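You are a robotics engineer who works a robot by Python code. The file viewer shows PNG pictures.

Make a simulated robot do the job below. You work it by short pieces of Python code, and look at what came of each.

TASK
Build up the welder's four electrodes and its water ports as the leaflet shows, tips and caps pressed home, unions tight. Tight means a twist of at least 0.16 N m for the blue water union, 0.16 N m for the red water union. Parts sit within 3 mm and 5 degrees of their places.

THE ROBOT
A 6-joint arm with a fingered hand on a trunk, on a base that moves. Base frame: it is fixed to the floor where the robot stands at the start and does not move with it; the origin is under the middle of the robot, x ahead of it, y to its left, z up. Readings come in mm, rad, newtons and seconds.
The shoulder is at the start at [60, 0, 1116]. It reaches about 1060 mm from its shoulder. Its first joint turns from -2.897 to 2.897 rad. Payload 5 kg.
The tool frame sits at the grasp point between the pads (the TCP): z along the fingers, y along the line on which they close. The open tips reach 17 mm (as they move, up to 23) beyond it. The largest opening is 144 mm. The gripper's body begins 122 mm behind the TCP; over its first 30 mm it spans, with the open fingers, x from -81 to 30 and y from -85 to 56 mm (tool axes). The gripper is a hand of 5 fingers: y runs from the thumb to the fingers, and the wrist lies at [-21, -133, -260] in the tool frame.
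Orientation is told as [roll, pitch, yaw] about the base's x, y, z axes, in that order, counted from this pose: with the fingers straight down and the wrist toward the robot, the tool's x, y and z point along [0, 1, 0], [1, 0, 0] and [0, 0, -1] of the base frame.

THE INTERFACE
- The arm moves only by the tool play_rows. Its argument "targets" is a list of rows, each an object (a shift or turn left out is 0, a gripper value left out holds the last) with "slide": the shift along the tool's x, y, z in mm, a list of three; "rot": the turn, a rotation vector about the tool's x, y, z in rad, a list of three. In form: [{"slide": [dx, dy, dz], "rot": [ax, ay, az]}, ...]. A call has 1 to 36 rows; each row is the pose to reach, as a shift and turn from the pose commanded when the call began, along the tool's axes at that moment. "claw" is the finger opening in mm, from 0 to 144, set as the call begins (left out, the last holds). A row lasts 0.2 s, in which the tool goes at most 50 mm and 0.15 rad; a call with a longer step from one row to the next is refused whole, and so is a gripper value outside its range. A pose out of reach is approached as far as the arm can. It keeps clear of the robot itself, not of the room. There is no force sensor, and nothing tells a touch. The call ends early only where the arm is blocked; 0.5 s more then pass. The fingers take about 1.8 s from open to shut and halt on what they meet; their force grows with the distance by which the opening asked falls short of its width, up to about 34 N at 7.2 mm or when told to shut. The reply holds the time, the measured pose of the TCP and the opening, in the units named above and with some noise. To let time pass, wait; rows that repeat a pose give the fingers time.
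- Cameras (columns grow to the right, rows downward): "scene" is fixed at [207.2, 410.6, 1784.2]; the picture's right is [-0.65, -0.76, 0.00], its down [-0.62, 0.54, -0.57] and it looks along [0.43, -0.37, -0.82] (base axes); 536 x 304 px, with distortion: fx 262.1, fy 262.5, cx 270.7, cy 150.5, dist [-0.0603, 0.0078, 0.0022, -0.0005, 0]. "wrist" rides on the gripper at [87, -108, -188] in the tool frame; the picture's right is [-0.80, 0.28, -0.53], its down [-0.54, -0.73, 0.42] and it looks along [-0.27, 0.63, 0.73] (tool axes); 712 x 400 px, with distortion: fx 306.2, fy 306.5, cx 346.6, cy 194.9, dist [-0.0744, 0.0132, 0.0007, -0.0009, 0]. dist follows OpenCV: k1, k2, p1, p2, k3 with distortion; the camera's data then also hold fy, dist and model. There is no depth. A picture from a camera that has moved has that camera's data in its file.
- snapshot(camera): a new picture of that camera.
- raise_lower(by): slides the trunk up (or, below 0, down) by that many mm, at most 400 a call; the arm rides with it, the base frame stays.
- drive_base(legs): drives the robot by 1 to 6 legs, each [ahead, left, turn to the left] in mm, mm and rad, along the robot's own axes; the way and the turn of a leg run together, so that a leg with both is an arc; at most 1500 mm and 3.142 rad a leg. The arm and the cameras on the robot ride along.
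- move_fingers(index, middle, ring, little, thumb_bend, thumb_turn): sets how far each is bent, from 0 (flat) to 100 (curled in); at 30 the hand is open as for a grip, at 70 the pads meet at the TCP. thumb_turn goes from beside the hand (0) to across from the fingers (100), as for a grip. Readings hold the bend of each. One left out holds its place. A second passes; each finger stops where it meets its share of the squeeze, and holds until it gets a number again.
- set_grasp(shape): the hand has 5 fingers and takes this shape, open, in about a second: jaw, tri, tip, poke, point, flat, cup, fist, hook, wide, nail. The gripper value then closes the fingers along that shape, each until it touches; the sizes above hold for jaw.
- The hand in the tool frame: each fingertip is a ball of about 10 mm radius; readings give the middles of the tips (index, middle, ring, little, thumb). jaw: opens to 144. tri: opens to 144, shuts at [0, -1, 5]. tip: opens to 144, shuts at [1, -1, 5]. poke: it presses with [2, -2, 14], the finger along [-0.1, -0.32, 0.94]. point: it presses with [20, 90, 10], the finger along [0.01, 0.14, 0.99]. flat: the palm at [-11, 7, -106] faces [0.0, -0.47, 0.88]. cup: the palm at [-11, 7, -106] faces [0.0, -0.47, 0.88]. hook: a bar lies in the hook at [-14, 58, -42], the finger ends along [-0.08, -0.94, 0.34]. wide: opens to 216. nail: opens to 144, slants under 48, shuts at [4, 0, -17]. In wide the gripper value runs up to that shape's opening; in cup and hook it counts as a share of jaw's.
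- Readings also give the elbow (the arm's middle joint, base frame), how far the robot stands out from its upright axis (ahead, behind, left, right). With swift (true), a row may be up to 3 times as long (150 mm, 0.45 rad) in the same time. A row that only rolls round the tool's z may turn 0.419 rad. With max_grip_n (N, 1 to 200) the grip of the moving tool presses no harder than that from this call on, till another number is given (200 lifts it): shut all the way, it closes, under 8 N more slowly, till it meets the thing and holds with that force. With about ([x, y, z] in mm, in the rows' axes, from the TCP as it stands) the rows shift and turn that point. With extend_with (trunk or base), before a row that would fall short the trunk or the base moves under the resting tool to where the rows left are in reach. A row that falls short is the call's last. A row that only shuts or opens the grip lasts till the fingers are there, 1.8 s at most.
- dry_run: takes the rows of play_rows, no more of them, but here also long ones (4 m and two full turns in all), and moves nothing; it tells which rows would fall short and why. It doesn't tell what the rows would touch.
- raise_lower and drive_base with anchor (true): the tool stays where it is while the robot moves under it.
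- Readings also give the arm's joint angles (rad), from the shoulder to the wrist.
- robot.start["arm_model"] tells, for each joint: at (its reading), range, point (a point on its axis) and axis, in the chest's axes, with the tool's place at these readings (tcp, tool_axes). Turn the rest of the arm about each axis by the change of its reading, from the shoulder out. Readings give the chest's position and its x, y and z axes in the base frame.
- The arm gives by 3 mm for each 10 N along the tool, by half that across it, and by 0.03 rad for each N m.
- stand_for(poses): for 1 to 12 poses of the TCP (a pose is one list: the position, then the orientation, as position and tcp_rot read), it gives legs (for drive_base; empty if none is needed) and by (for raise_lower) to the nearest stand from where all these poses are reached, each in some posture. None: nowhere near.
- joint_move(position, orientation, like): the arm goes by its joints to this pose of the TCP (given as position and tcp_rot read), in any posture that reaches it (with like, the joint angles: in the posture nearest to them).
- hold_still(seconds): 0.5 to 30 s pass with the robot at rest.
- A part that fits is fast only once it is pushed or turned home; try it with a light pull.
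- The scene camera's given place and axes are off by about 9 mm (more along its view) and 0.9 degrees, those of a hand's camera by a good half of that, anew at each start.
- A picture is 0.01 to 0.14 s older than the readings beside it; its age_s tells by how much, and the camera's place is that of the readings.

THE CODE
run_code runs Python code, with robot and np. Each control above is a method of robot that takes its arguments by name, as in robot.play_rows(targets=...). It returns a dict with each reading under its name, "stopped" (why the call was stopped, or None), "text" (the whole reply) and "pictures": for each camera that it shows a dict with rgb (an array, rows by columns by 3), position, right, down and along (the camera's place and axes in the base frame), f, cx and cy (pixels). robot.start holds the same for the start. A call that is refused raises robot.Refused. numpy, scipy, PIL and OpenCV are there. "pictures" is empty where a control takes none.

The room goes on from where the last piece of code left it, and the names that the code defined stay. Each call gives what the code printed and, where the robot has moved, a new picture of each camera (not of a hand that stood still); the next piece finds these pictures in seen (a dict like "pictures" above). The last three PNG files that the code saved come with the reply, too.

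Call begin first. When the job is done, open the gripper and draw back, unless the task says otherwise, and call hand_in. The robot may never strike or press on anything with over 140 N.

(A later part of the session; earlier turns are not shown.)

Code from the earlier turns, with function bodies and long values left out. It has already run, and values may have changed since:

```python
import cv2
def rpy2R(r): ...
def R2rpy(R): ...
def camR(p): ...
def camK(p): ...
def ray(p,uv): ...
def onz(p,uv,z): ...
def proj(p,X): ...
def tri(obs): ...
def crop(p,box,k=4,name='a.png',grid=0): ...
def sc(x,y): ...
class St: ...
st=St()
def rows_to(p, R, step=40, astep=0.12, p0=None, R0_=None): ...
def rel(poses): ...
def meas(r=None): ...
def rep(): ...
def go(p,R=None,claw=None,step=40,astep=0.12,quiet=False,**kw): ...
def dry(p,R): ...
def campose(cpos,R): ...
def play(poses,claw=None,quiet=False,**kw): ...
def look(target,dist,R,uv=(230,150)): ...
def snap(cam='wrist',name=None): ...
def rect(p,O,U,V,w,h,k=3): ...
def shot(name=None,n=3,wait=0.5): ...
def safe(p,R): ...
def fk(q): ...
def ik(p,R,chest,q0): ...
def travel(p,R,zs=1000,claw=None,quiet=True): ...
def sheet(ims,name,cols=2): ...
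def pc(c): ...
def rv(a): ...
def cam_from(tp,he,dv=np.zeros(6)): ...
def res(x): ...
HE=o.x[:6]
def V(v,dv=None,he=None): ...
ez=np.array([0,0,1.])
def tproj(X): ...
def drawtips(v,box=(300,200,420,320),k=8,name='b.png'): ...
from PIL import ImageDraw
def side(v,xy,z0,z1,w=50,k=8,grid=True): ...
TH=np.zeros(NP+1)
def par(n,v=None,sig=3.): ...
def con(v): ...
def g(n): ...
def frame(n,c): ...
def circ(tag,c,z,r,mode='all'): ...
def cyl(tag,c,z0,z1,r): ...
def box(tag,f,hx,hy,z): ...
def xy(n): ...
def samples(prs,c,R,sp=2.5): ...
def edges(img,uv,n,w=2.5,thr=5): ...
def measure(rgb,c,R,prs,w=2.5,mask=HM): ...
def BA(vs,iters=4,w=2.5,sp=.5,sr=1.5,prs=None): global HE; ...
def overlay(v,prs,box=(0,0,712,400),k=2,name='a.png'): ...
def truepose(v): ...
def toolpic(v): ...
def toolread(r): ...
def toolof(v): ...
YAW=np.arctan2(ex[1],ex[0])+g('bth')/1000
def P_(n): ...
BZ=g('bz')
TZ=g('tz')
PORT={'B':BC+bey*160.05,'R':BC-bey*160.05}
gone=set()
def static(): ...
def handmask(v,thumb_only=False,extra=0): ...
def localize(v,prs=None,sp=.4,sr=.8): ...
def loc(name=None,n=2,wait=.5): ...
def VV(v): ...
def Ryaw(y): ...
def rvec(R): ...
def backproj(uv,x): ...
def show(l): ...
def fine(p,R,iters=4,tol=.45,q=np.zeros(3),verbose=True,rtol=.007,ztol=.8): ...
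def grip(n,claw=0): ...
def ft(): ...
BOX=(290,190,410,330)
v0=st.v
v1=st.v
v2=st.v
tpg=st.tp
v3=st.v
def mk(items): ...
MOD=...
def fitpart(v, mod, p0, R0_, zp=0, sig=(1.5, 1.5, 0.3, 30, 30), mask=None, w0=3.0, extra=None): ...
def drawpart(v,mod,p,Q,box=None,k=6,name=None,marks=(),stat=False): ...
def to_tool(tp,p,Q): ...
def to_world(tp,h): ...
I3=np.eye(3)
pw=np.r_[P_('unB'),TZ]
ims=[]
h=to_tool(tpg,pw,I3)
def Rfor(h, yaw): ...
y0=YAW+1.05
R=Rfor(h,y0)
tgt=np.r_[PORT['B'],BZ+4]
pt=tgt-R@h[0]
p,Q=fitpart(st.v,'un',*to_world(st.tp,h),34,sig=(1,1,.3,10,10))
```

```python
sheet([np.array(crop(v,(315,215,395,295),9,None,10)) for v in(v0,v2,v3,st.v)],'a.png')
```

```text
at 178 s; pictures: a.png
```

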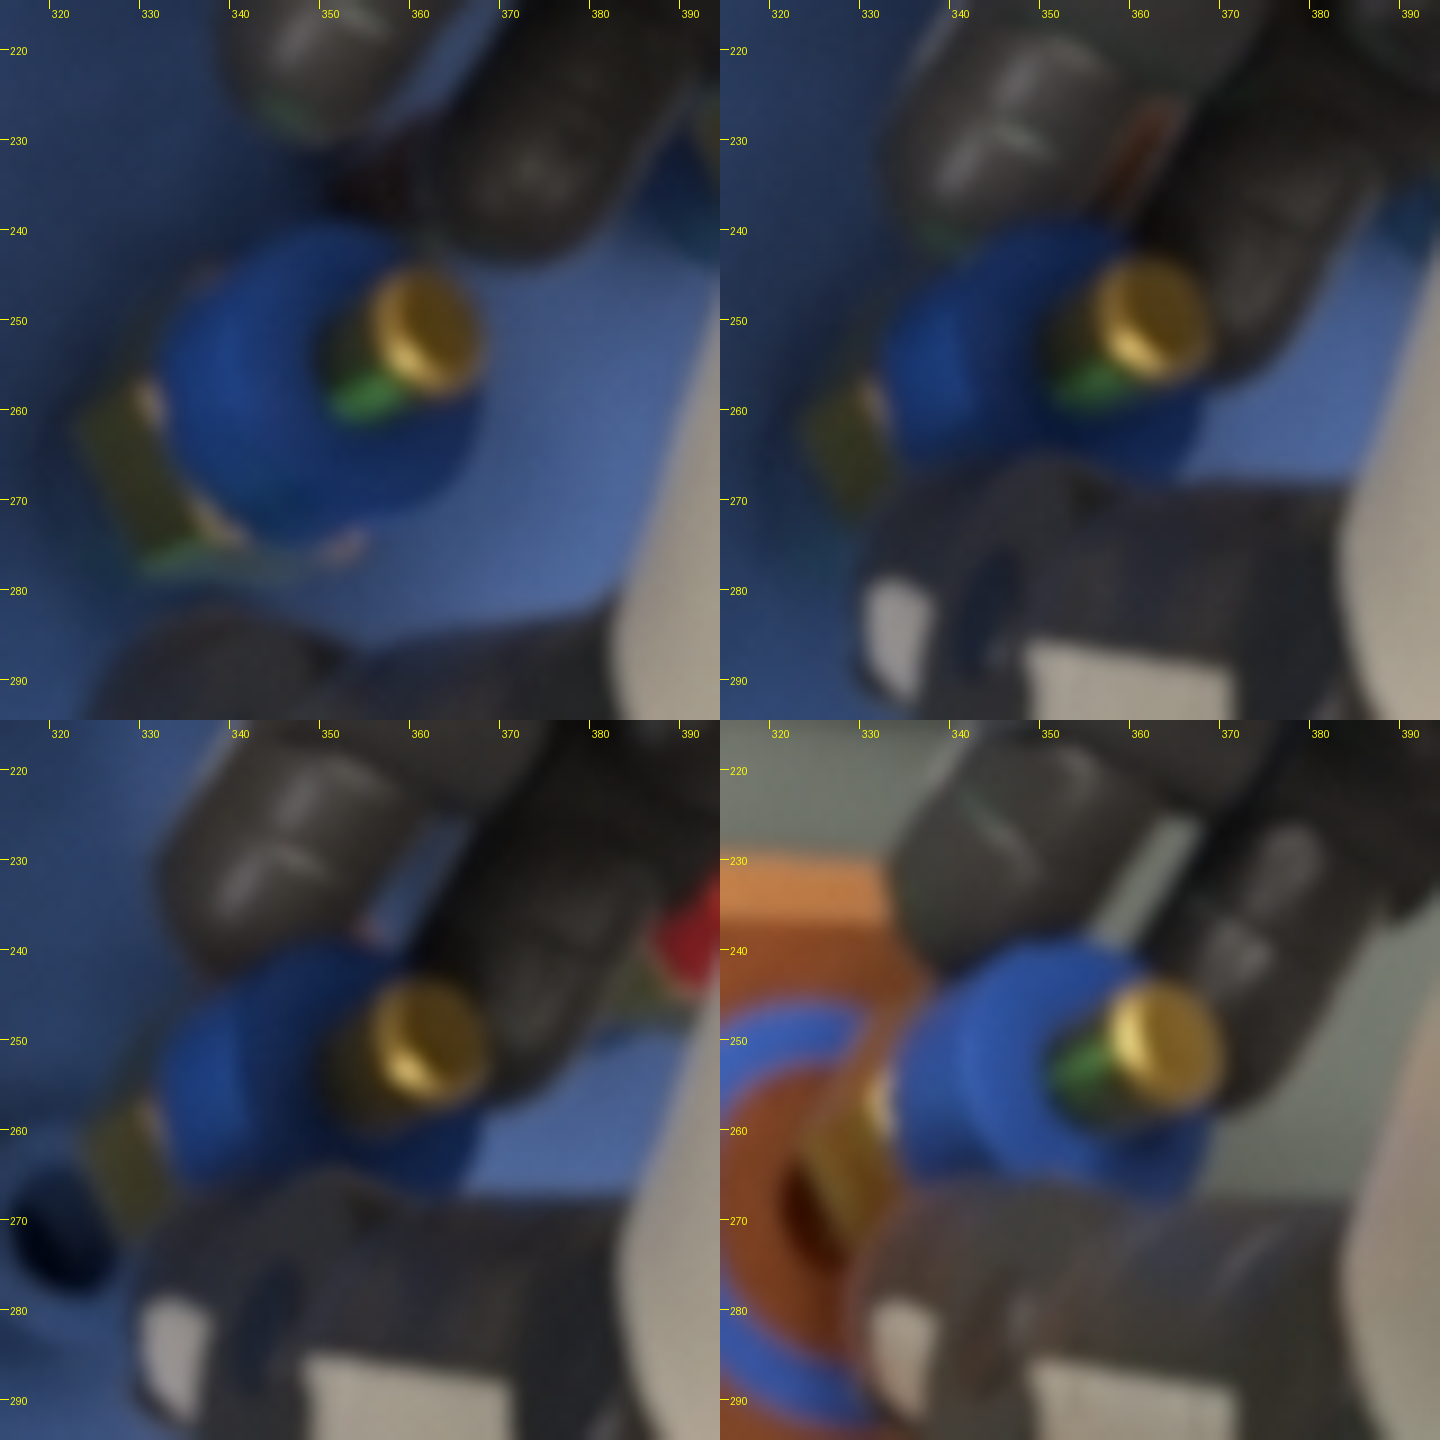

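```python
def track(a,b,c,r=9,s=10):
    # shift of the patch round pixel c from view a to view b
    x,y=int(round(c[0])),int(round(c[1]));k=4
    T=cv2.resize(a['rgb'][y-r:y+r+1,x-r:x+r+1],None,fx=k,fy=k,interpolation=cv2.INTER_CUBIC);S=cv2.resize(b['rgb'][y-r-s:y+r+s+1,x-r-s:x+r+s+1],None,fx=k,fy=k,interpolation=cv2.INTER_CUBIC)
    m=cv2.matchTemplate(S,T,cv2.TM_CCOEFF_NORMED);j=np.unravel_index(m.argmax(),m.shape);return np.array([j[1]/k-s,j[0]/k-s]),round(float(m.max()),2)
vref=st.v;off=st.p-st.tp[0];log=[]
for i in range(9):
    go(st.p+[0,0,-2],quiet=True,step=2);loc();b=to_world(st.tp,h)[0];lag=st.tp[0]-(st.p-off);sh=track(vref,st.v,(362,251));log.append(st.v)
    print(i,'bottom',b-np.r_[PORT['B'],BZ],'lag',lag,'shift',sh,ft())
    if lag[2]>1.3 or np.linalg.norm(sh[0])>2: break
sheet([np.array(crop(v,(300,205,400,305),7,None,10)) for v in(vref,log[-1])],'a.png')
```

```text
0 bottom [0.18 0.08 1.66] lag [ 0.12 -0.11 -0.02] shift (array([0., 0.]), 1.0) w 19.1 idx [11.7, 16.7, 4.7] mid [-13.5, 18.2, 4.8] th [-1.0, -20.3, 4.3]
1 bottom [0.36 0.02 0.03] lag [ 0.3  -0.17  0.35] shift (array([0., 0.]), 1.0) w 19.1 idx [11.7, 16.7, 4.7] mid [-13.5, 18.2, 4.8] th [-1.0, -20.3, 4.3]
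2 bottom [ 0.14  0.2  -2.59] lag [ 0.12  0.03 -0.27] shift (array([-0.25,  0.25]), 0.98) w 18.2 idx [11.7, 16.7, 4.7] mid [-13.5, 18.2, 4.8] th [-1.0, -20.3, 4.3]
3 bottom [ 0.19 -0.03 -4.56] lag [ 0.14 -0.21 -0.24] shift (array([-0.5,  0.5]), 0.99) w 18.2 idx [11.7, 16.7, 4.7] mid [-13.5, 18.2, 4.8] th [-1.0, -20.3, 4.3]
4 bottom [-0.17  0.32 -7.37] lag [-0.22  0.13 -1.04] shift (array([-0.5,  0.5]), 0.99) w 18.2 idx [11.7, 16.7, 4.7] mid [-13.5, 18.2, 4.8] th [-1.0, -20.3, 4.3]
5 bottom [ 0.01  0.28 -8.42] lag [-0.07  0.1  -0.1 ] shift (array([-0.5,  0.5]), 0.99) w 18.2 idx [11.7, 16.7, 4.7] mid [-13.5, 18.2, 4.8] th [-1.0, -20.3, 4.3]
6 bottom [  0.13   0.46 -10.52] lag [ 0.07  0.33 -0.2 ] shift (array([-1.  ,  0.75]), 0.99) w 17.8 idx [12.2, 17.4, 5.6] mid [-13.5, 18.2, 4.8] th [-1.0, -20.3, 4.3]
7 bottom [  0.19   0.37 -10.77] lag [0.13 0.17 1.55] shift (array([-0.75,  0.5 ]), 0.99) w 17.8 idx [12.2, 17.4, 5.6] mid [-13.5, 18.2, 4.8] th [-1.0, -20.3, 4.3]
at 186 s; pictures: scene, wrist, a.png
```

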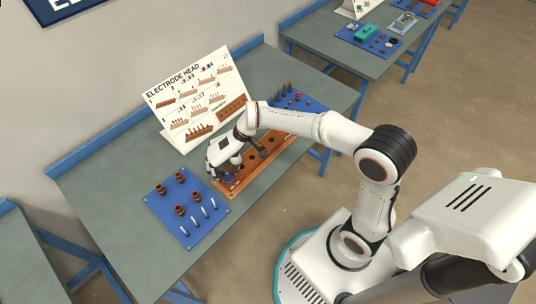

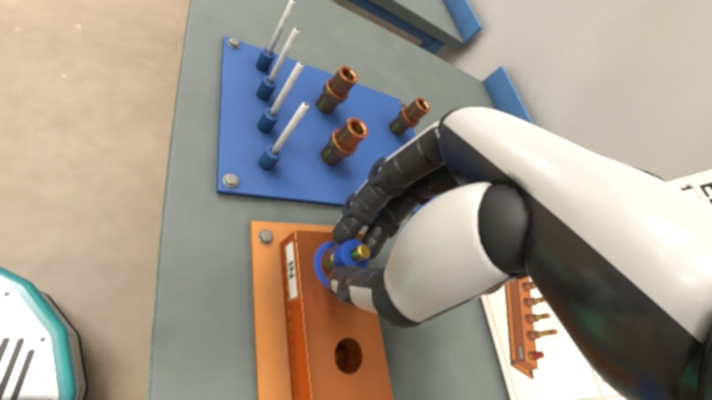

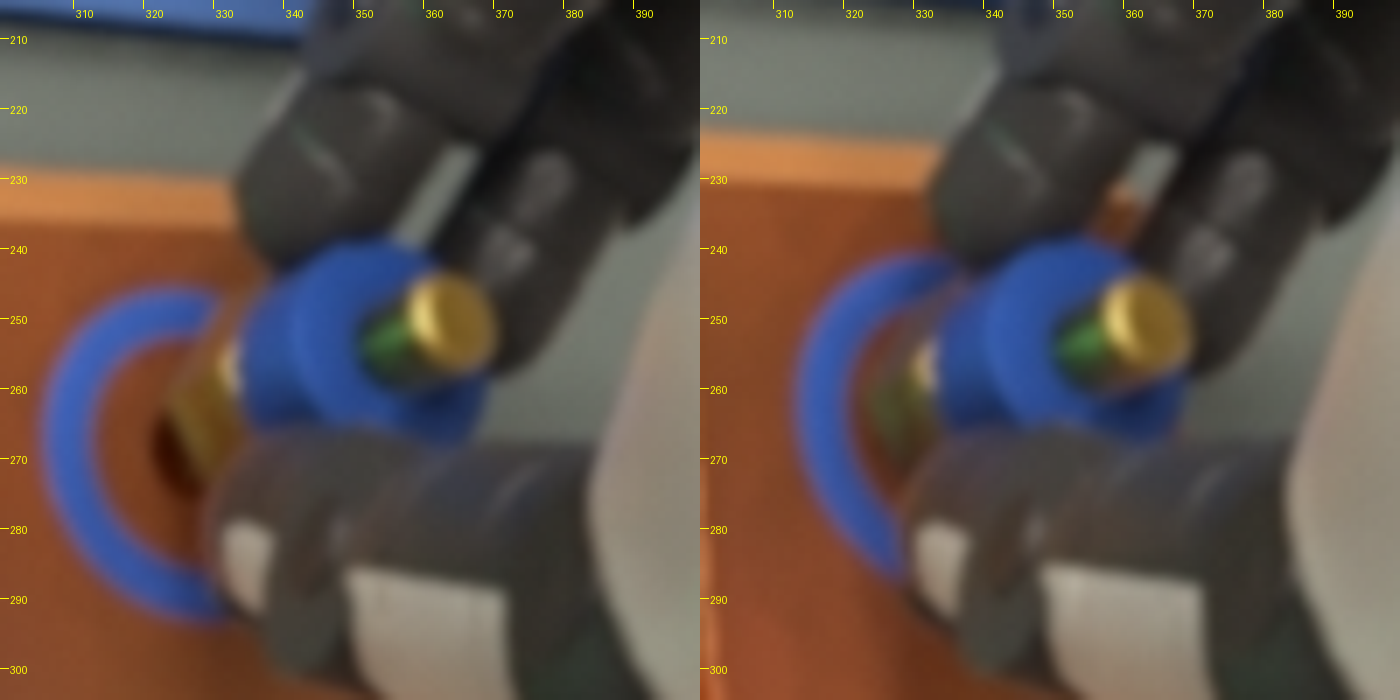

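```python
def turn(h,ang,dz=0,astep=.08):
    a=st.p+st.R@h[0];n=int(np.ceil(abs(ang)/astep));poses=[]
    for i in range(1,n+1):
        Q=rv([0,0,ang*i/n]);poses.append((a+Q@(st.p-a)+[0,0,dz*i/n],Q@st.R))
    return play(poses,quiet=True)
def yawof(R): return R2rpy(R)[2]
def status(port):
    loc();b=to_world(st.tp,h)[0];lag=st.tp[0]-(st.p-off);print('yaw %.3f'%yawof(st.tp[1]),'bottom',b-np.r_[PORT[port],BZ],'lag',lag,'rot lag',1000*rvec(st.tp[1]@st.R.T),ft(),st.last['joint angles'][4:]);return st.v
log=[st.v]
for i in range(5):
    turn(h,-.4);log.append(status('B'))
sheet([np.array(crop(v,(305,215,385,295),6,None,10)) for v in log],'a.png',3)
```

```text
yaw 0.775 bottom [ -0.07   0.2  -10.63] lag [-0.2   0.07  1.69] rot lag [-0.97 -1.06 -0.03] w 17.8 idx [12.2, 17.4, 5.6] mid [-13.5, 18.2, 4.8] th [-1.0, -20.3, 4.3] [0.461, 0.698, -1.227]
yaw 0.372 bottom [ -0.24   0.17 -10.57] lag [-0.46 -0.04  1.75] rot lag [ 1.31 -3.44 -2.18] w 17.8 idx [12.2, 17.4, 5.6] mid [-13.5, 18.2, 4.8] th [0.4, -18.6, 4.0] [-0.002, 0.473, -0.284]
yaw -0.026 bottom [ -0.2    0.33 -10.61] lag [-0.17  0.22  1.72] rot lag [-1.12  2.78 -0.46] w 17.8 idx [12.2, 17.4, 5.6] mid [-13.5, 18.2, 4.8] th [0.4, -18.6, 4.0] [-0.71, 0.62, 0.712]
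yaw -0.424 bottom [ -0.09   0.08 -10.73] lag [-0.33 -0.08  1.59] rot lag [-0.1  -3.93  1.02] w 18.1 idx [12.2, 17.4, 5.6] mid [-13.5, 18.2, 4.8] th [1.6, -18.5, 3.8] [-1.007, 0.948, 1.201]
yaw -0.825 bottom [ -0.52   0.08 -11.03] lag [-0.78 -0.09  1.29] rot lag [ 0.24 -4.5   0.24] w 18.0 idx [13.6, 17.8, 5.1] mid [-13.5, 18.2, 4.8] th [1.6, -18.5, 3.8] [-1.094, 1.297, 1.438]
at 195 s; pictures: scene, wrist, a.png
```

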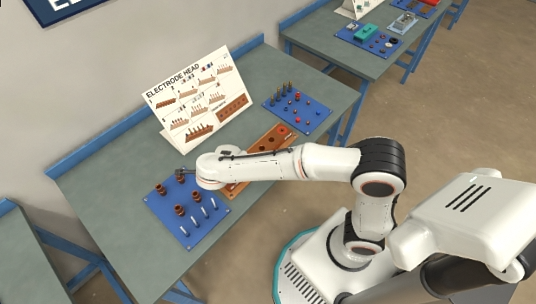

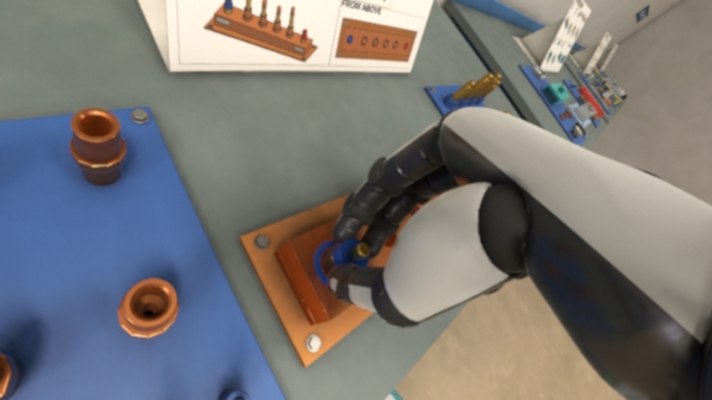

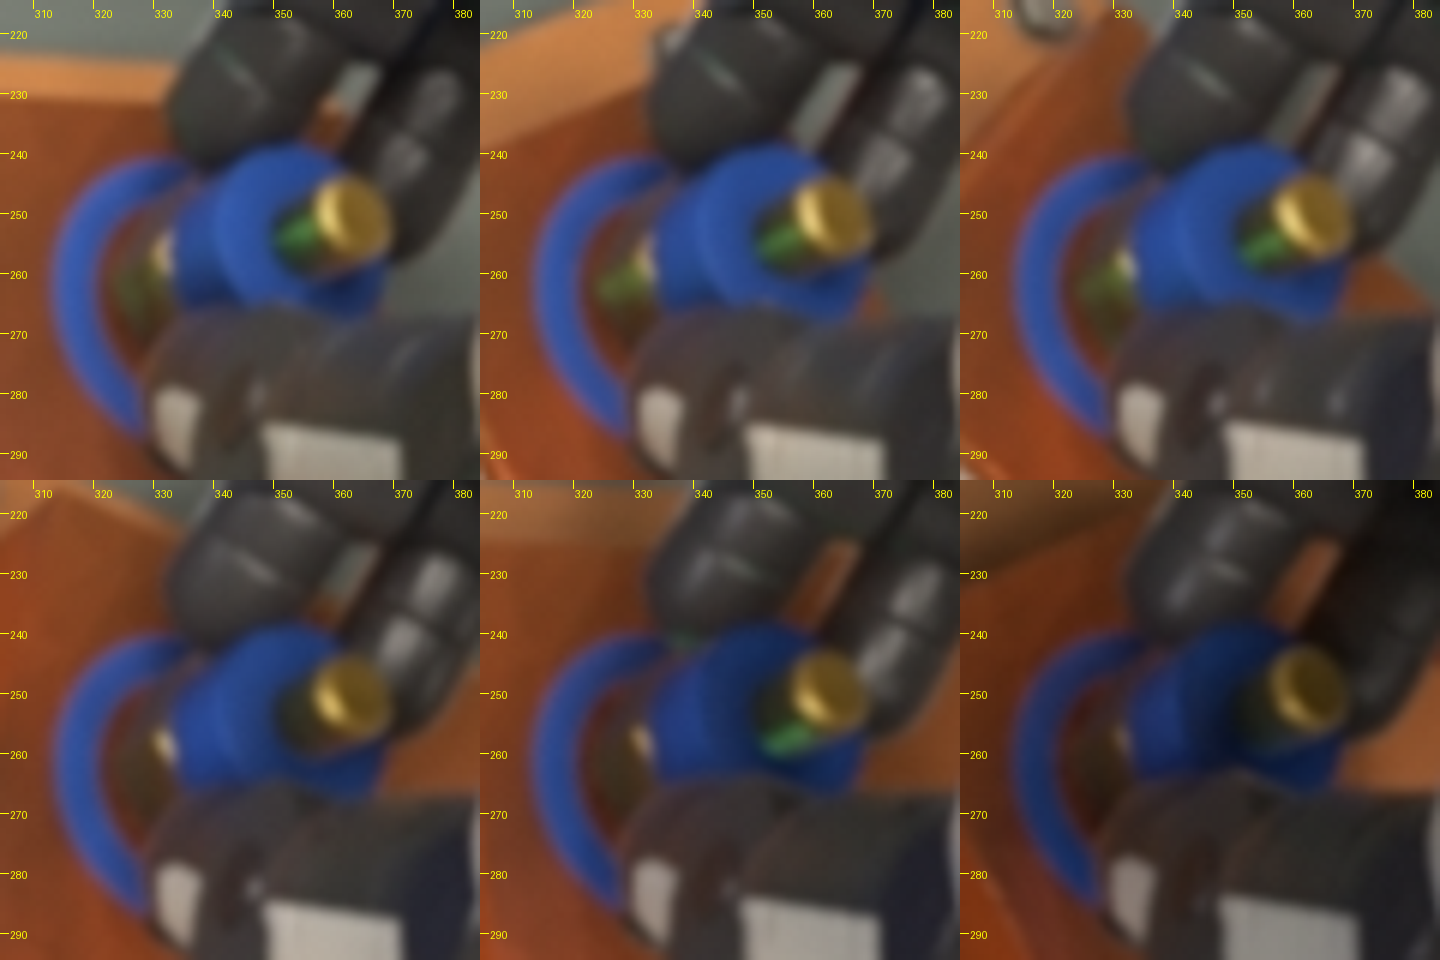

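```python
def regrip(port,zb,n=16,yaw=None,look_=True):
    global off,h
    go(st.p+[0,0,1.2],quiet=True);play([(st.p,st.R)],claw=40,quiet=True);vo=status(port)
    turn(h,yaw-yawof(st.R),astep=.11)
    h=(np.array([0,1.0,39.05]),Ryaw(yaw).T)
    fine(np.r_[PORT[port],BZ+zb],Ryaw(yaw),q=h[0],verbose=False);off=st.p-st.tp[0];va=st.v
    grip(n);go(st.p+[0,0,-1.5],quiet=True);return vo,va
vo,va=regrip('B',-11,yaw=y0)
log=[vo,va,status('B')]
for i in range(5):
    turn(h,-.4,dz=-.1);log.append(status('B'))
sheet([np.array(crop(v,(305,215,385,295),5,None,10)) for v in log],'a.png',4)
```

```text
yaw -0.826 bottom [ -0.64   0.35 -10.66] lag [-0.85  0.18  0.46] rot lag [ 0.38 -3.32 -0.26] w 41.1 idx [11.9, 29.8, 4.7] mid [-13.4, 30.6, 4.9] th [-1.0, -31.0, 4.6] [-1.093, 1.299, 1.436]
yaw 1.173 bottom [ -0.02   0.28 -11.62] lag [-0.06 -0.03  1.04] rot lag [ 0.19 -4.98 -1.33] w 18.0 idx [11.8, 16.7, 4.4] mid [-11.5, 16.8, 5.2] th [1.1, -20.1, 3.5] [0.478, 1.025, -1.778]
yaw 0.771 bottom [ -0.68   0.55 -11.58] lag [-0.48  0.29  1.17] rot lag [-1.11  1.01 -3.16] w 18.0 idx [13.0, 16.0, 4.2] mid [-13.0, 16.8, 5.1] th [-0.1, -20.0, 3.8] [0.461, 0.696, -1.223]
yaw 0.379 bottom [ -0.47   0.79 -11.6 ] lag [-0.33  0.49  1.26] rot lag [-0.32 -0.28  3.92] w 17.9 idx [13.0, 16.0, 4.2] mid [-13.0, 16.8, 5.1] th [-0.1, -20.0, 3.8] [0.007, 0.476, -0.3]
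yaw -0.025 bottom [ -0.26   0.4  -11.68] lag [-0.26  0.14  1.27] rot lag [-1.07 -3.94  0.62] w 18.0 idx [13.2, 16.8, 5.3] mid [-13.0, 16.8, 5.1] th [0.9, -20.7, 3.7] [-0.724, 0.609, 0.733]
yaw -0.427 bottom [ -0.16   0.77 -11.86] lag [-0.04  0.33  1.19] rot lag [ 3.44 -1.13 -1.34] w 17.6 idx [13.2, 16.8, 5.3] mid [-12.3, 17.6, 6.6] th [0.9, -20.7, 3.7] [-1.002, 0.946, 1.199]
yaw -0.827 bottom [ -0.37   0.95 -11.83] lag [-0.26  0.52  1.33] rot lag [ 3.14 -1.23 -1.66] w 17.6 idx [12.1, 18.0, 4.5] mid [-12.8, 17.7, 4.7] th [0.3, -19.7, 4.0] [-1.091, 1.295, 1.438]
at 215 s; pictures: scene, wrist, a.png
```

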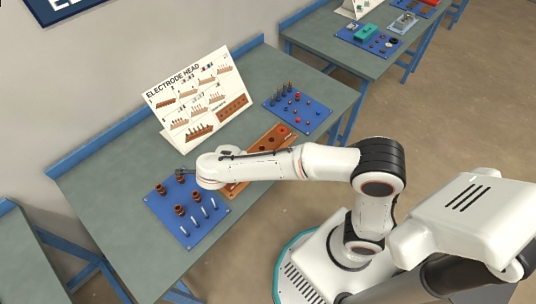

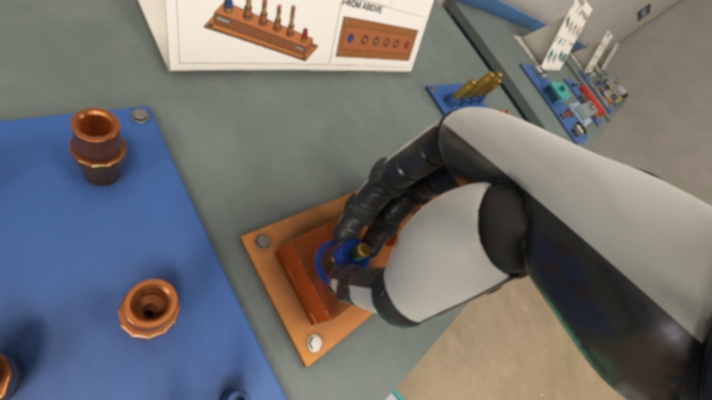

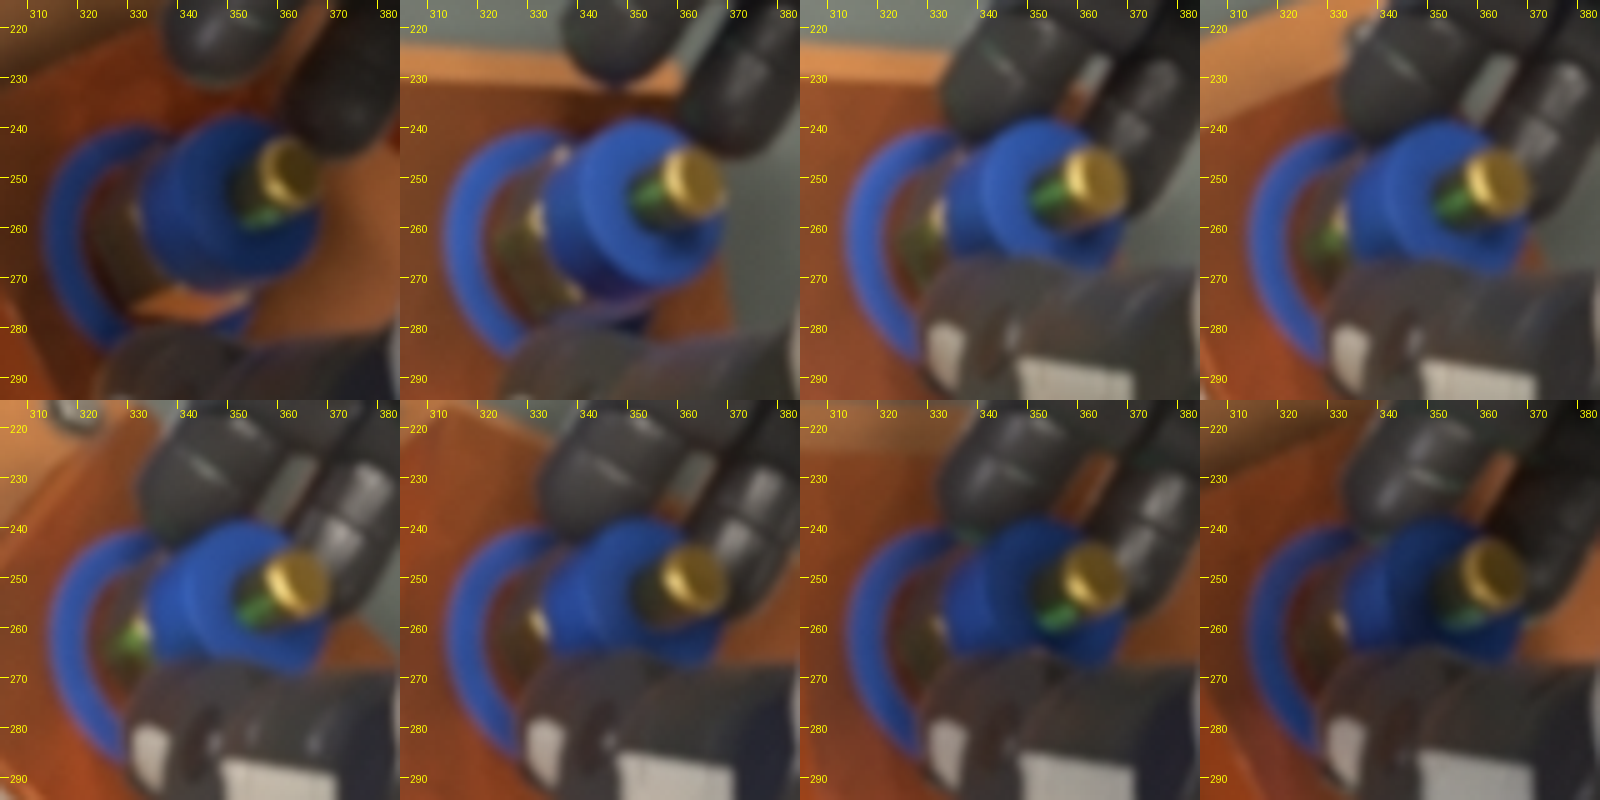

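```python
vo,va=regrip('B',-11.6,yaw=y0)
log=[vo,va,status('B')]
for i in range(5):
    turn(h,-.4,dz=-.1);log.append(status('B'))
sheet([np.array(crop(v,(305,215,385,295),5,None,10)) for v in log],'a.png',4)
```

```text
yaw -0.828 bottom [ -0.83   1.02 -11.82] lag [-0.68  0.63  0.13] rot lag [ 1.97 -0.11 -2.16] w 41.0 idx [12.2, 30.5, 6.3] mid [-13.7, 31.1, 6.4] th [0.1, -30.1, 3.7] [-1.091, 1.299, 1.435]
yaw 1.172 bottom [ -0.31   0.07 -11.88] lag [-0.22  0.22  1.2 ] rot lag [-0.17 -2.18 -4.16] w 16.3 idx [11.8, 16.5, 6.5] mid [-13.8, 17.8, 5.8] th [0.3, -20.6, 4.3] [0.483, 1.019, -1.782]
yaw 0.775 bottom [ -0.48   0.61 -11.82] lag [-0.28  0.66  1.36] rot lag [ 2.35  0.57 -0.63] w 16.4 idx [12.3, 15.9, 6.2] mid [-13.8, 17.8, 5.8] th [0.3, -20.6, 4.3] [0.475, 0.689, -1.239]
yaw 0.375 bottom [ -0.06   0.69 -12.05] lag [-0.01  0.73  1.23] rot lag [ 2.75 -3.57 -1.46] w 17.0 idx [11.4, 16.9, 5.5] mid [-13.7, 17.3, 5.3] th [0.3, -20.6, 4.3] [-0.005, 0.464, -0.279]
yaw -0.025 bottom [  0.31   0.63 -12.26] lag [0.38 0.75 1.12] rot lag [ 0.67 -2.87 -1.2 ] w 17.2 idx [13.7, 16.2, 5.5] mid [-13.7, 17.3, 5.3] th [0.3, -20.6, 4.3] [-0.735, 0.611, 0.742]
yaw -0.425 bottom [  0.44   0.15 -12.43] lag [0.49 0.5  1.05] rot lag [-5.13 -3.35 -0.81] w 17.3 idx [13.0, 16.0, 5.9] mid [-13.7, 17.3, 5.3] th [0.8, -19.6, 2.5] [-1.021, 0.956, 1.204]
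yaw -0.822 bottom [  0.06   0.33 -12.23] lag [0.17 0.43 1.36] rot lag [ 1.14 -1.87  2.19] w 16.2 idx [13.0, 16.0, 5.9] mid [-13.1, 17.4, 5.6] th [1.2, -20.1, 4.1] [-1.096, 1.299, 1.431]
at 238 s; pictures: scene, wrist, a.png
```

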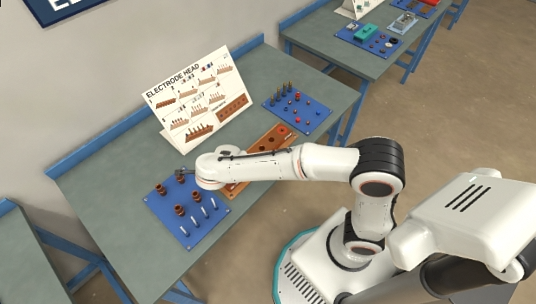

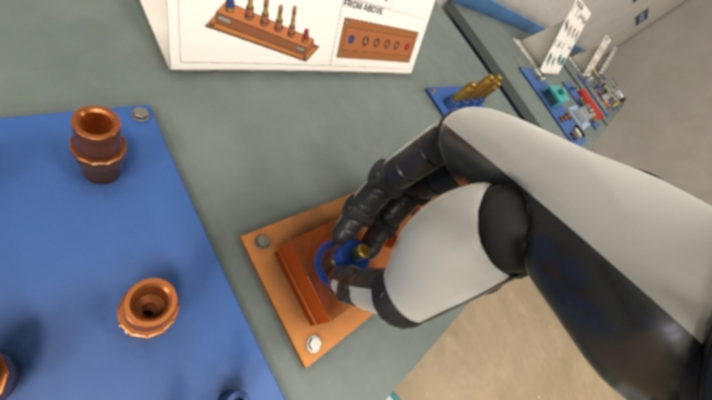

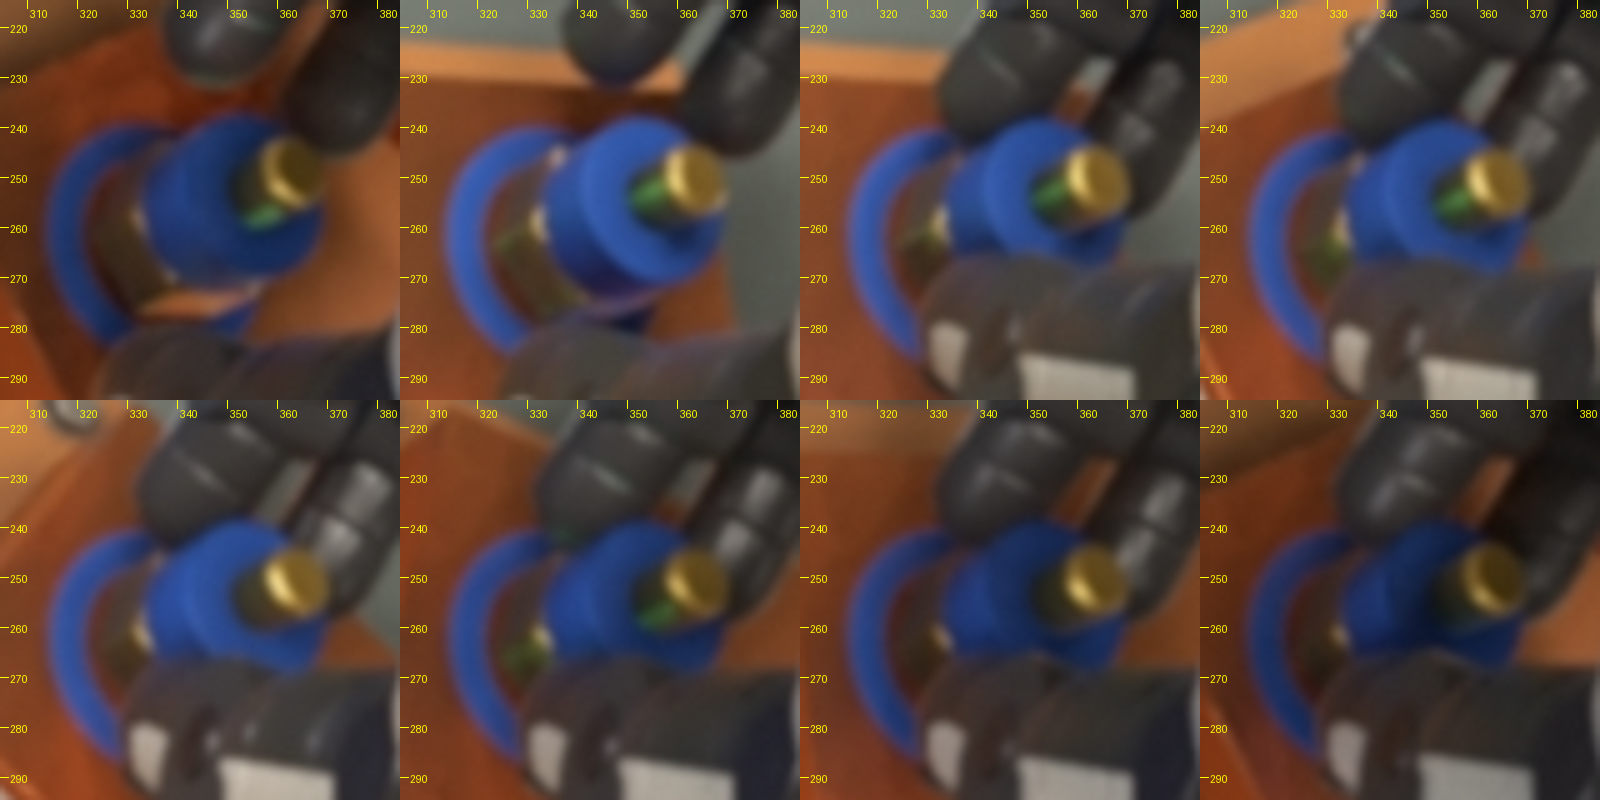

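```python
vo,va=regrip('B',-12.2,yaw=y0)
log=[vo,va,status('B')]
for i in range(5):
    turn(h,-.4,dz=-.1);log.append(status('B'))
sheet([np.array(crop(v,(305,215,385,295),5,None,10)) for v in log],'a.png',4)
```

```text
yaw -0.822 bottom [ -0.32   0.69 -11.9 ] lag [-0.12  0.73  0.49] rot lag [2.61 0.38 1.91] w 40.4 idx [12.0, 30.3, 5.3] mid [-13.1, 29.8, 6.2] th [0.2, -31.3, 4.2] [-1.094, 1.3, 1.429]
yaw 1.176 bottom [ -0.03   0.46 -12.16] lag [-0.18  0.5   1.  ] rot lag [ 3.43 -1.07 -2.53] w 16.6 idx [12.4, 15.6, 5.6] mid [-13.0, 17.2, 5.2] th [0.5, -20.9, 3.7] [0.482, 1.028, -1.785]
yaw 0.778 bottom [  0.2    0.73 -12.32] lag [0.01 0.68 0.94] rot lag [ 5.64 -2.33 -0.33] w 17.5 idx [12.4, 15.6, 5.6] mid [-13.0, 17.2, 5.2] th [0.1, -21.1, 3.1] [0.482, 0.695, -1.251]
yaw 0.379 bottom [  0.32   0.32 -12.3 ] lag [0.   0.26 1.06] rot lag [ 5.87 -5.29  0.33] w 17.4 idx [12.4, 15.6, 5.6] mid [-13.0, 17.2, 5.2] th [-0.4, -20.3, 2.5] [0.024, 0.464, -0.312]
yaw -0.022 bottom [  0.71   0.58 -12.41] lag [0.49 0.58 1.05] rot lag [ 4.16 -2.87 -0.28] w 16.9 idx [12.4, 15.6, 5.6] mid [-13.0, 17.2, 5.2] th [-0.7, -21.5, 3.7] [-0.712, 0.602, 0.723]
yaw -0.422 bottom [  0.82   0.   -12.37] lag [0.52 0.19 1.19] rot lag [-0.34 -4.86 -0.06] w 16.5 idx [12.4, 15.6, 5.6] mid [-13.0, 17.2, 5.2] th [0.7, -21.1, 4.1] [-1.011, 0.942, 1.204]
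yaw -0.825 bottom [  0.43   0.08 -12.63] lag [0.26 0.25 1.03] rot lag [ 0.19 -1.59 -3.  ] w 15.7 idx [12.4, 15.6, 5.6] mid [-12.3, 16.7, 6.0] th [-0.3, -20.4, 4.5] [-1.093, 1.297, 1.433]
at 261 s; pictures: scene, wrist, a.png
```

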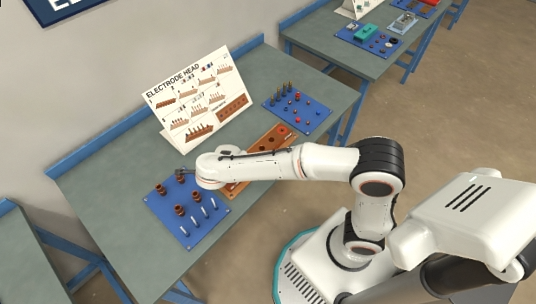

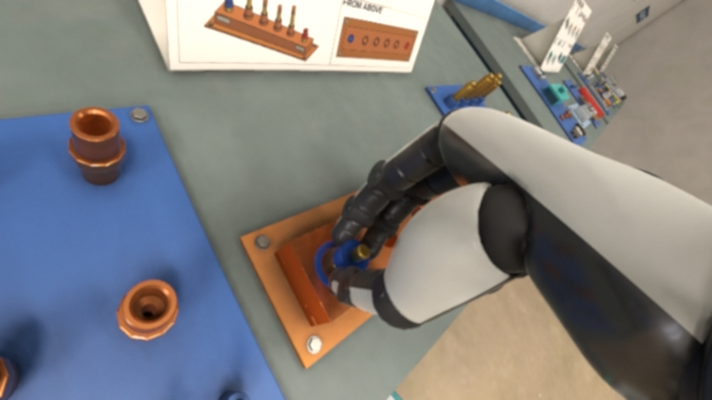

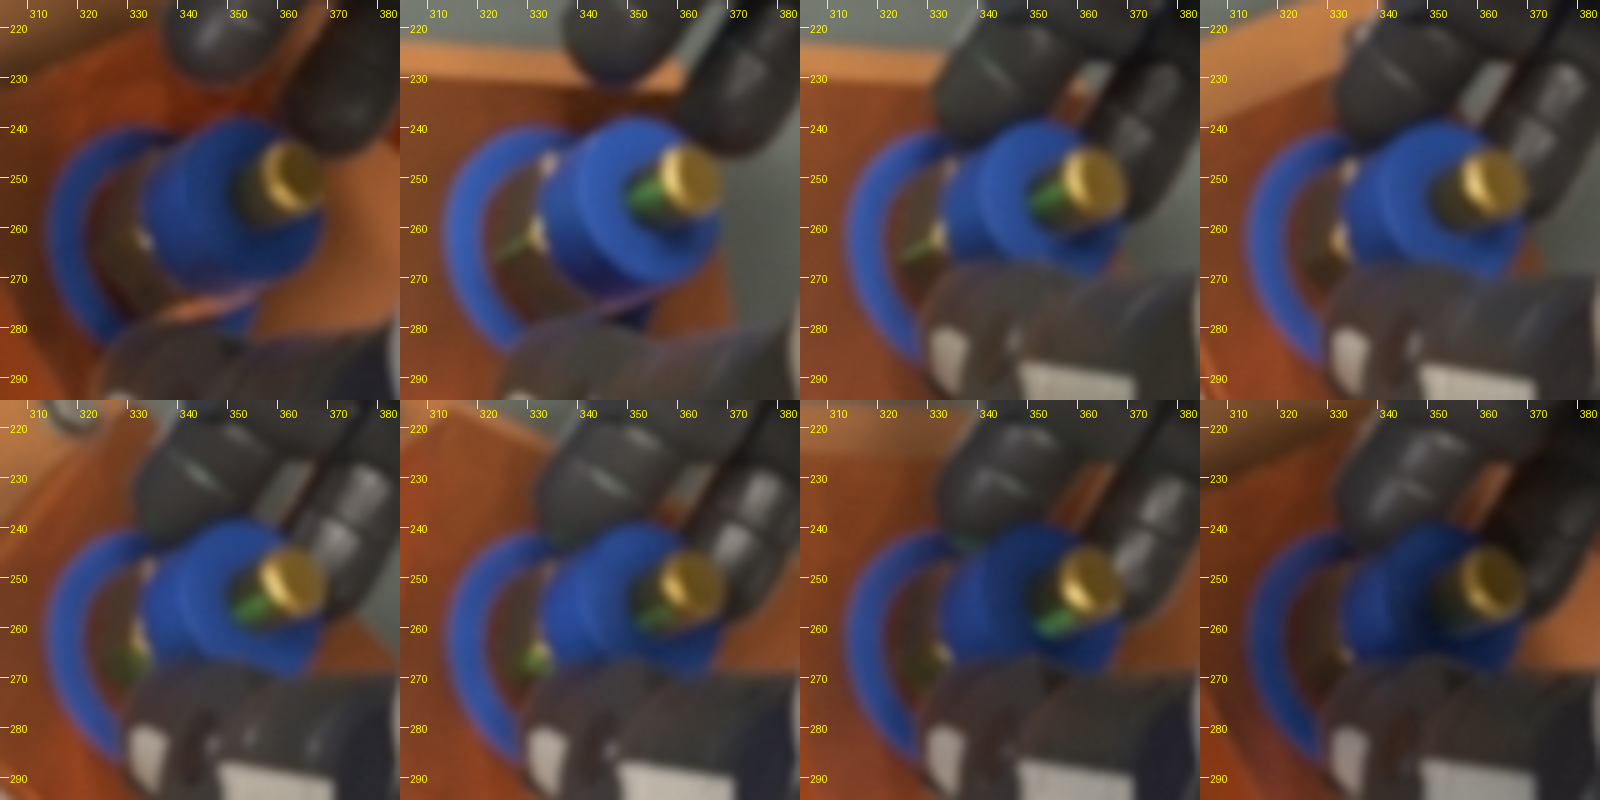

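```python
def height(v,mod,xy,z,w0=2.):
    p,Q=fitpart(v,mod,np.r_[xy,z],I3,0,sig=(.15,.15,3,1,1),w0=w0);return round(p[2]-BZ,2),v['pfit'][:2]
print('before stroke 4',height(va,'un',PORT['B'],BZ-12),height(vo,'un',PORT['B'],BZ-12))
vo,va=regrip('B',-12.5,yaw=y0);print(height(va,'un',PORT['B'],BZ-12),height(vo,'un',PORT['B'],BZ-12))
log=[vo,va,status('B')]
for i in range(5):
    turn(h,-.4,dz=-.1);log.append(status('B'))
sheet([np.array(crop(v,(305,215,385,295),5,None,10)) for v in log],'a.png',4)
```

```text
before stroke 4 (np.float64(-10.73), (56, 0.51)) (np.float64(-11.06), (52, 0.36))
yaw -0.823 bottom [  0.15   0.33 -12.44] lag [0.12 0.45 0.02] rot lag [ 1.14  1.87 -1.28] w 40.2 idx [12.3, 30.1, 5.5] mid [-11.7, 30.6, 6.3] th [0.3, -31.2, 4.2] [-1.089, 1.297, 1.426]
(np.float64(-11.2), (57, 0.58)) (np.float64(-11.64), (51, 0.35))
yaw 1.169 bottom [  0.21  -0.07 -12.84] lag [0.14 0.54 1.08] rot lag [ 4.18  1.95 -5.71] w 15.4 idx [12.5, 17.4, 6.0] mid [-11.4, 17.5, 5.1] th [-1.0, -20.4, 3.4] [0.485, 1.023, -1.78]
yaw 0.772 bottom [  0.14   0.45 -12.9 ] lag [-0.25  1.11  1.12] rot lag [ 2.83 -6.17 -3.02] w 15.4 idx [12.5, 16.2, 5.5] mid [-11.4, 17.5, 5.1] th [-0.7, -19.8, 4.0] [0.478, 0.681, -1.236]
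yaw 0.378 bottom [  0.32   0.25 -12.89] lag [-0.03  0.89  1.24] rot lag [ 3.18 -5.33  3.25] w 15.2 idx [12.5, 16.2, 5.5] mid [-11.4, 17.5, 5.1] th [0.5, -19.5, 4.5] [0.014, 0.464, -0.302]
yaw -0.028 bottom [  0.45   0.12 -12.98] lag [0.21 0.84 1.24] rot lag [ 1.06 -2.45 -2.99] w 15.3 idx [11.7, 17.3, 6.0] mid [-13.2, 15.8, 5.1] th [1.2, -19.9, 4.0] [-0.726, 0.609, 0.738]
yaw -0.424 bottom [  0.55   0.07 -12.91] lag [0.38 1.08 1.42] rot lag [-6.25 -0.69  1.29] w 14.9 idx [11.7, 17.3, 6.0] mid [-13.1, 17.7, 6.2] th [-0.4, -20.3, 3.7] [-1.012, 0.953, 1.199]
yaw -0.828 bottom [  0.62   0.38 -13.04] lag [0.26 1.24 1.38] rot lag [-2.3  -5.52 -2.78] w 15.0 idx [12.0, 15.2, 5.8] mid [-13.1, 17.7, 6.2] th [-1.1, -20.5, 4.4] [-1.1, 1.3, 1.443]
at 285 s; pictures: scene, wrist, a.png
```

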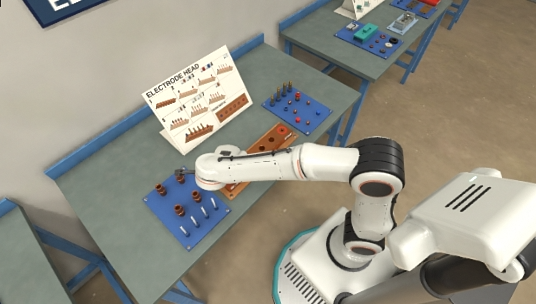

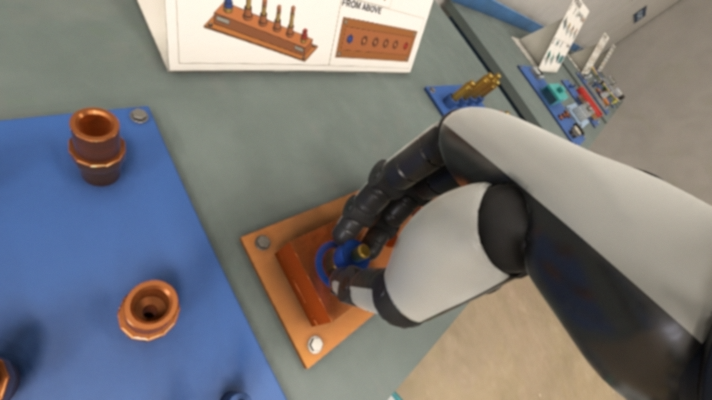

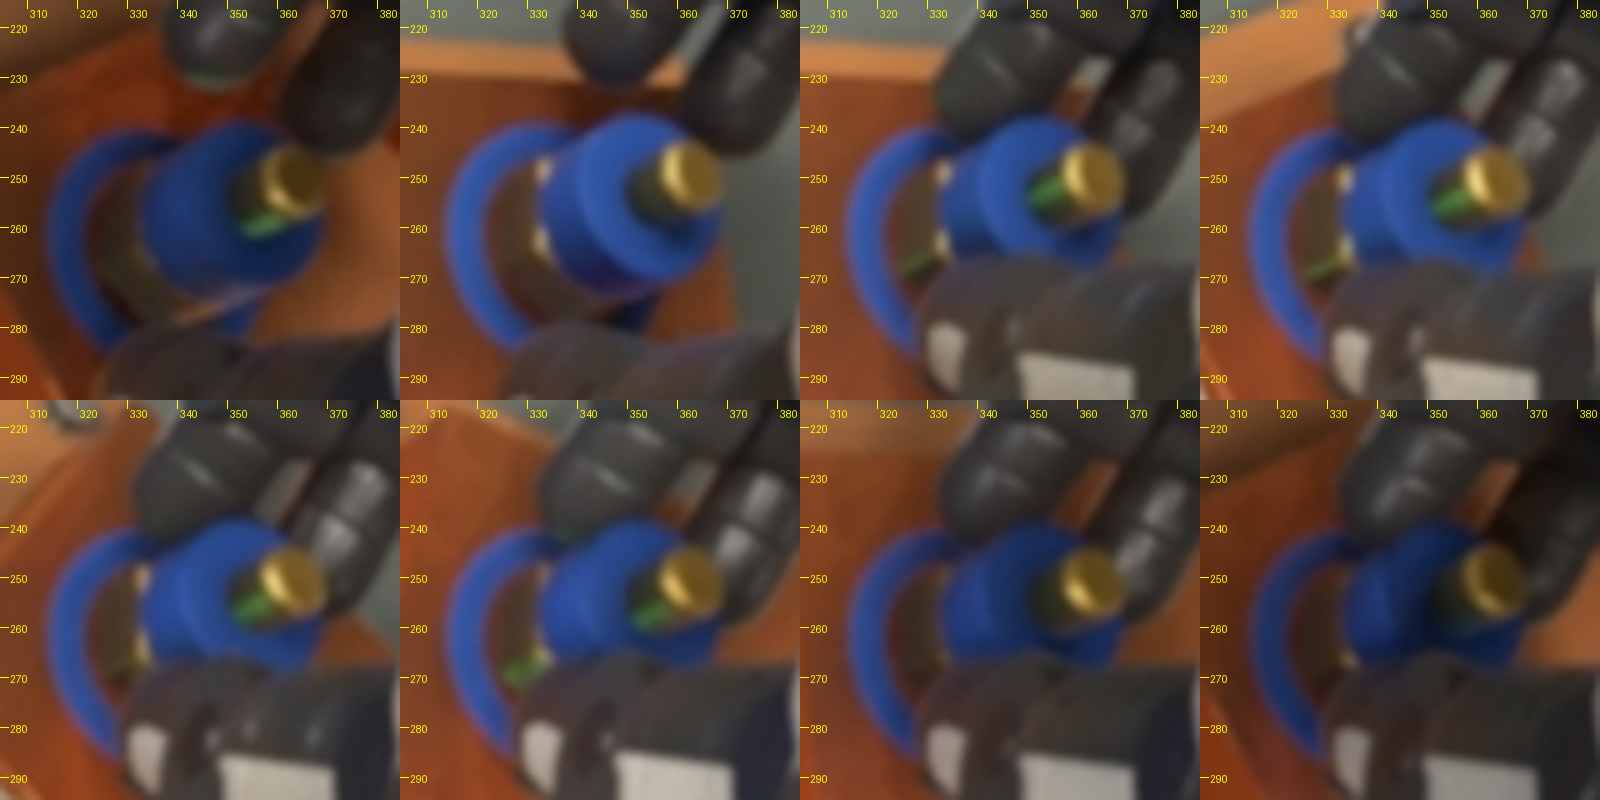

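```python
vo,va=regrip('B',-12.5,yaw=y0);print(height(va,'un',PORT['B'],BZ-12),height(vo,'un',PORT['B'],BZ-12))
log=[vo,va,status('B')]
for i in range(5):
    turn(h,-.4,dz=-.1);log.append(status('B'))
sheet([np.array(crop(v,(305,215,385,295),5,None,10)) for v in log],'a.png',4)
```

```text
yaw -0.828 bottom [ -0.05   0.6  -12.6 ] lag [-0.3   1.34  0.63] rot lag [ 0.76 -2.67 -2.23] w 39.7 idx [11.4, 29.8, 5.9] mid [-12.1, 29.6, 5.8] th [-0.8, -31.1, 3.8] [-1.094, 1.297, 1.438]
(np.float64(-11.57), (57, 0.45)) (np.float64(-12.15), (53, 0.48))
yaw 1.174 bottom [ -0.14   0.83 -12.94] lag [-0.02  0.39  1.39] rot lag [ 2.44 -4.81 -0.58] w 17.5 idx [12.2, 18.1, 5.0] mid [-13.1, 18.1, 6.4] th [0.3, -20.7, 4.8] [0.487, 1.019, -1.785]
yaw 0.772 bottom [ -0.29   0.45 -12.45] lag [-0.21  0.07  1.98] rot lag [ 0.92 -5.89 -2.14] w 15.0 idx [12.7, 16.1, 5.8] mid [-13.1, 18.1, 6.4] th [-0.5, -19.9, 3.5] [0.475, 0.684, -1.236]
yaw 0.376 bottom [  0.24   0.49 -12.42] lag [0.32 0.01 2.1 ] rot lag [ 3.22 -5.78  1.63] w 16.2 idx [13.5, 15.7, 5.5] mid [-12.5, 16.7, 6.6] th [0.8, -20.3, 4.4] [0.012, 0.463, -0.297]
yaw -0.024 bottom [  0.48   0.27 -12.78] lag [ 0.44 -0.01  1.84] rot lag [-1.49 -8.95  1.3 ] w 16.5 idx [13.5, 15.7, 5.5] mid [-12.0, 17.5, 5.6] th [0.8, -20.3, 4.4] [-0.737, 0.604, 0.747]
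yaw -0.429 bottom [  0.73   0.47 -12.9 ] lag [0.72 0.34 1.82] rot lag [-5.21 -8.18 -3.31] w 16.6 idx [13.5, 15.7, 5.5] mid [-11.8, 18.2, 5.9] th [-0.5, -19.9, 4.4] [-1.023, 0.953, 1.216]
yaw -0.829 bottom [  0.19   0.23 -12.57] lag [0.21 0.13 2.25] rot lag [-6.17 -7.35 -3.4 ] w 15.9 idx [13.5, 17.8, 5.4] mid [-11.8, 18.2, 5.9] th [0.7, -20.8, 3.6] [-1.105, 1.302, 1.447]
at 305 s; pictures: scene, wrist, a.png
```

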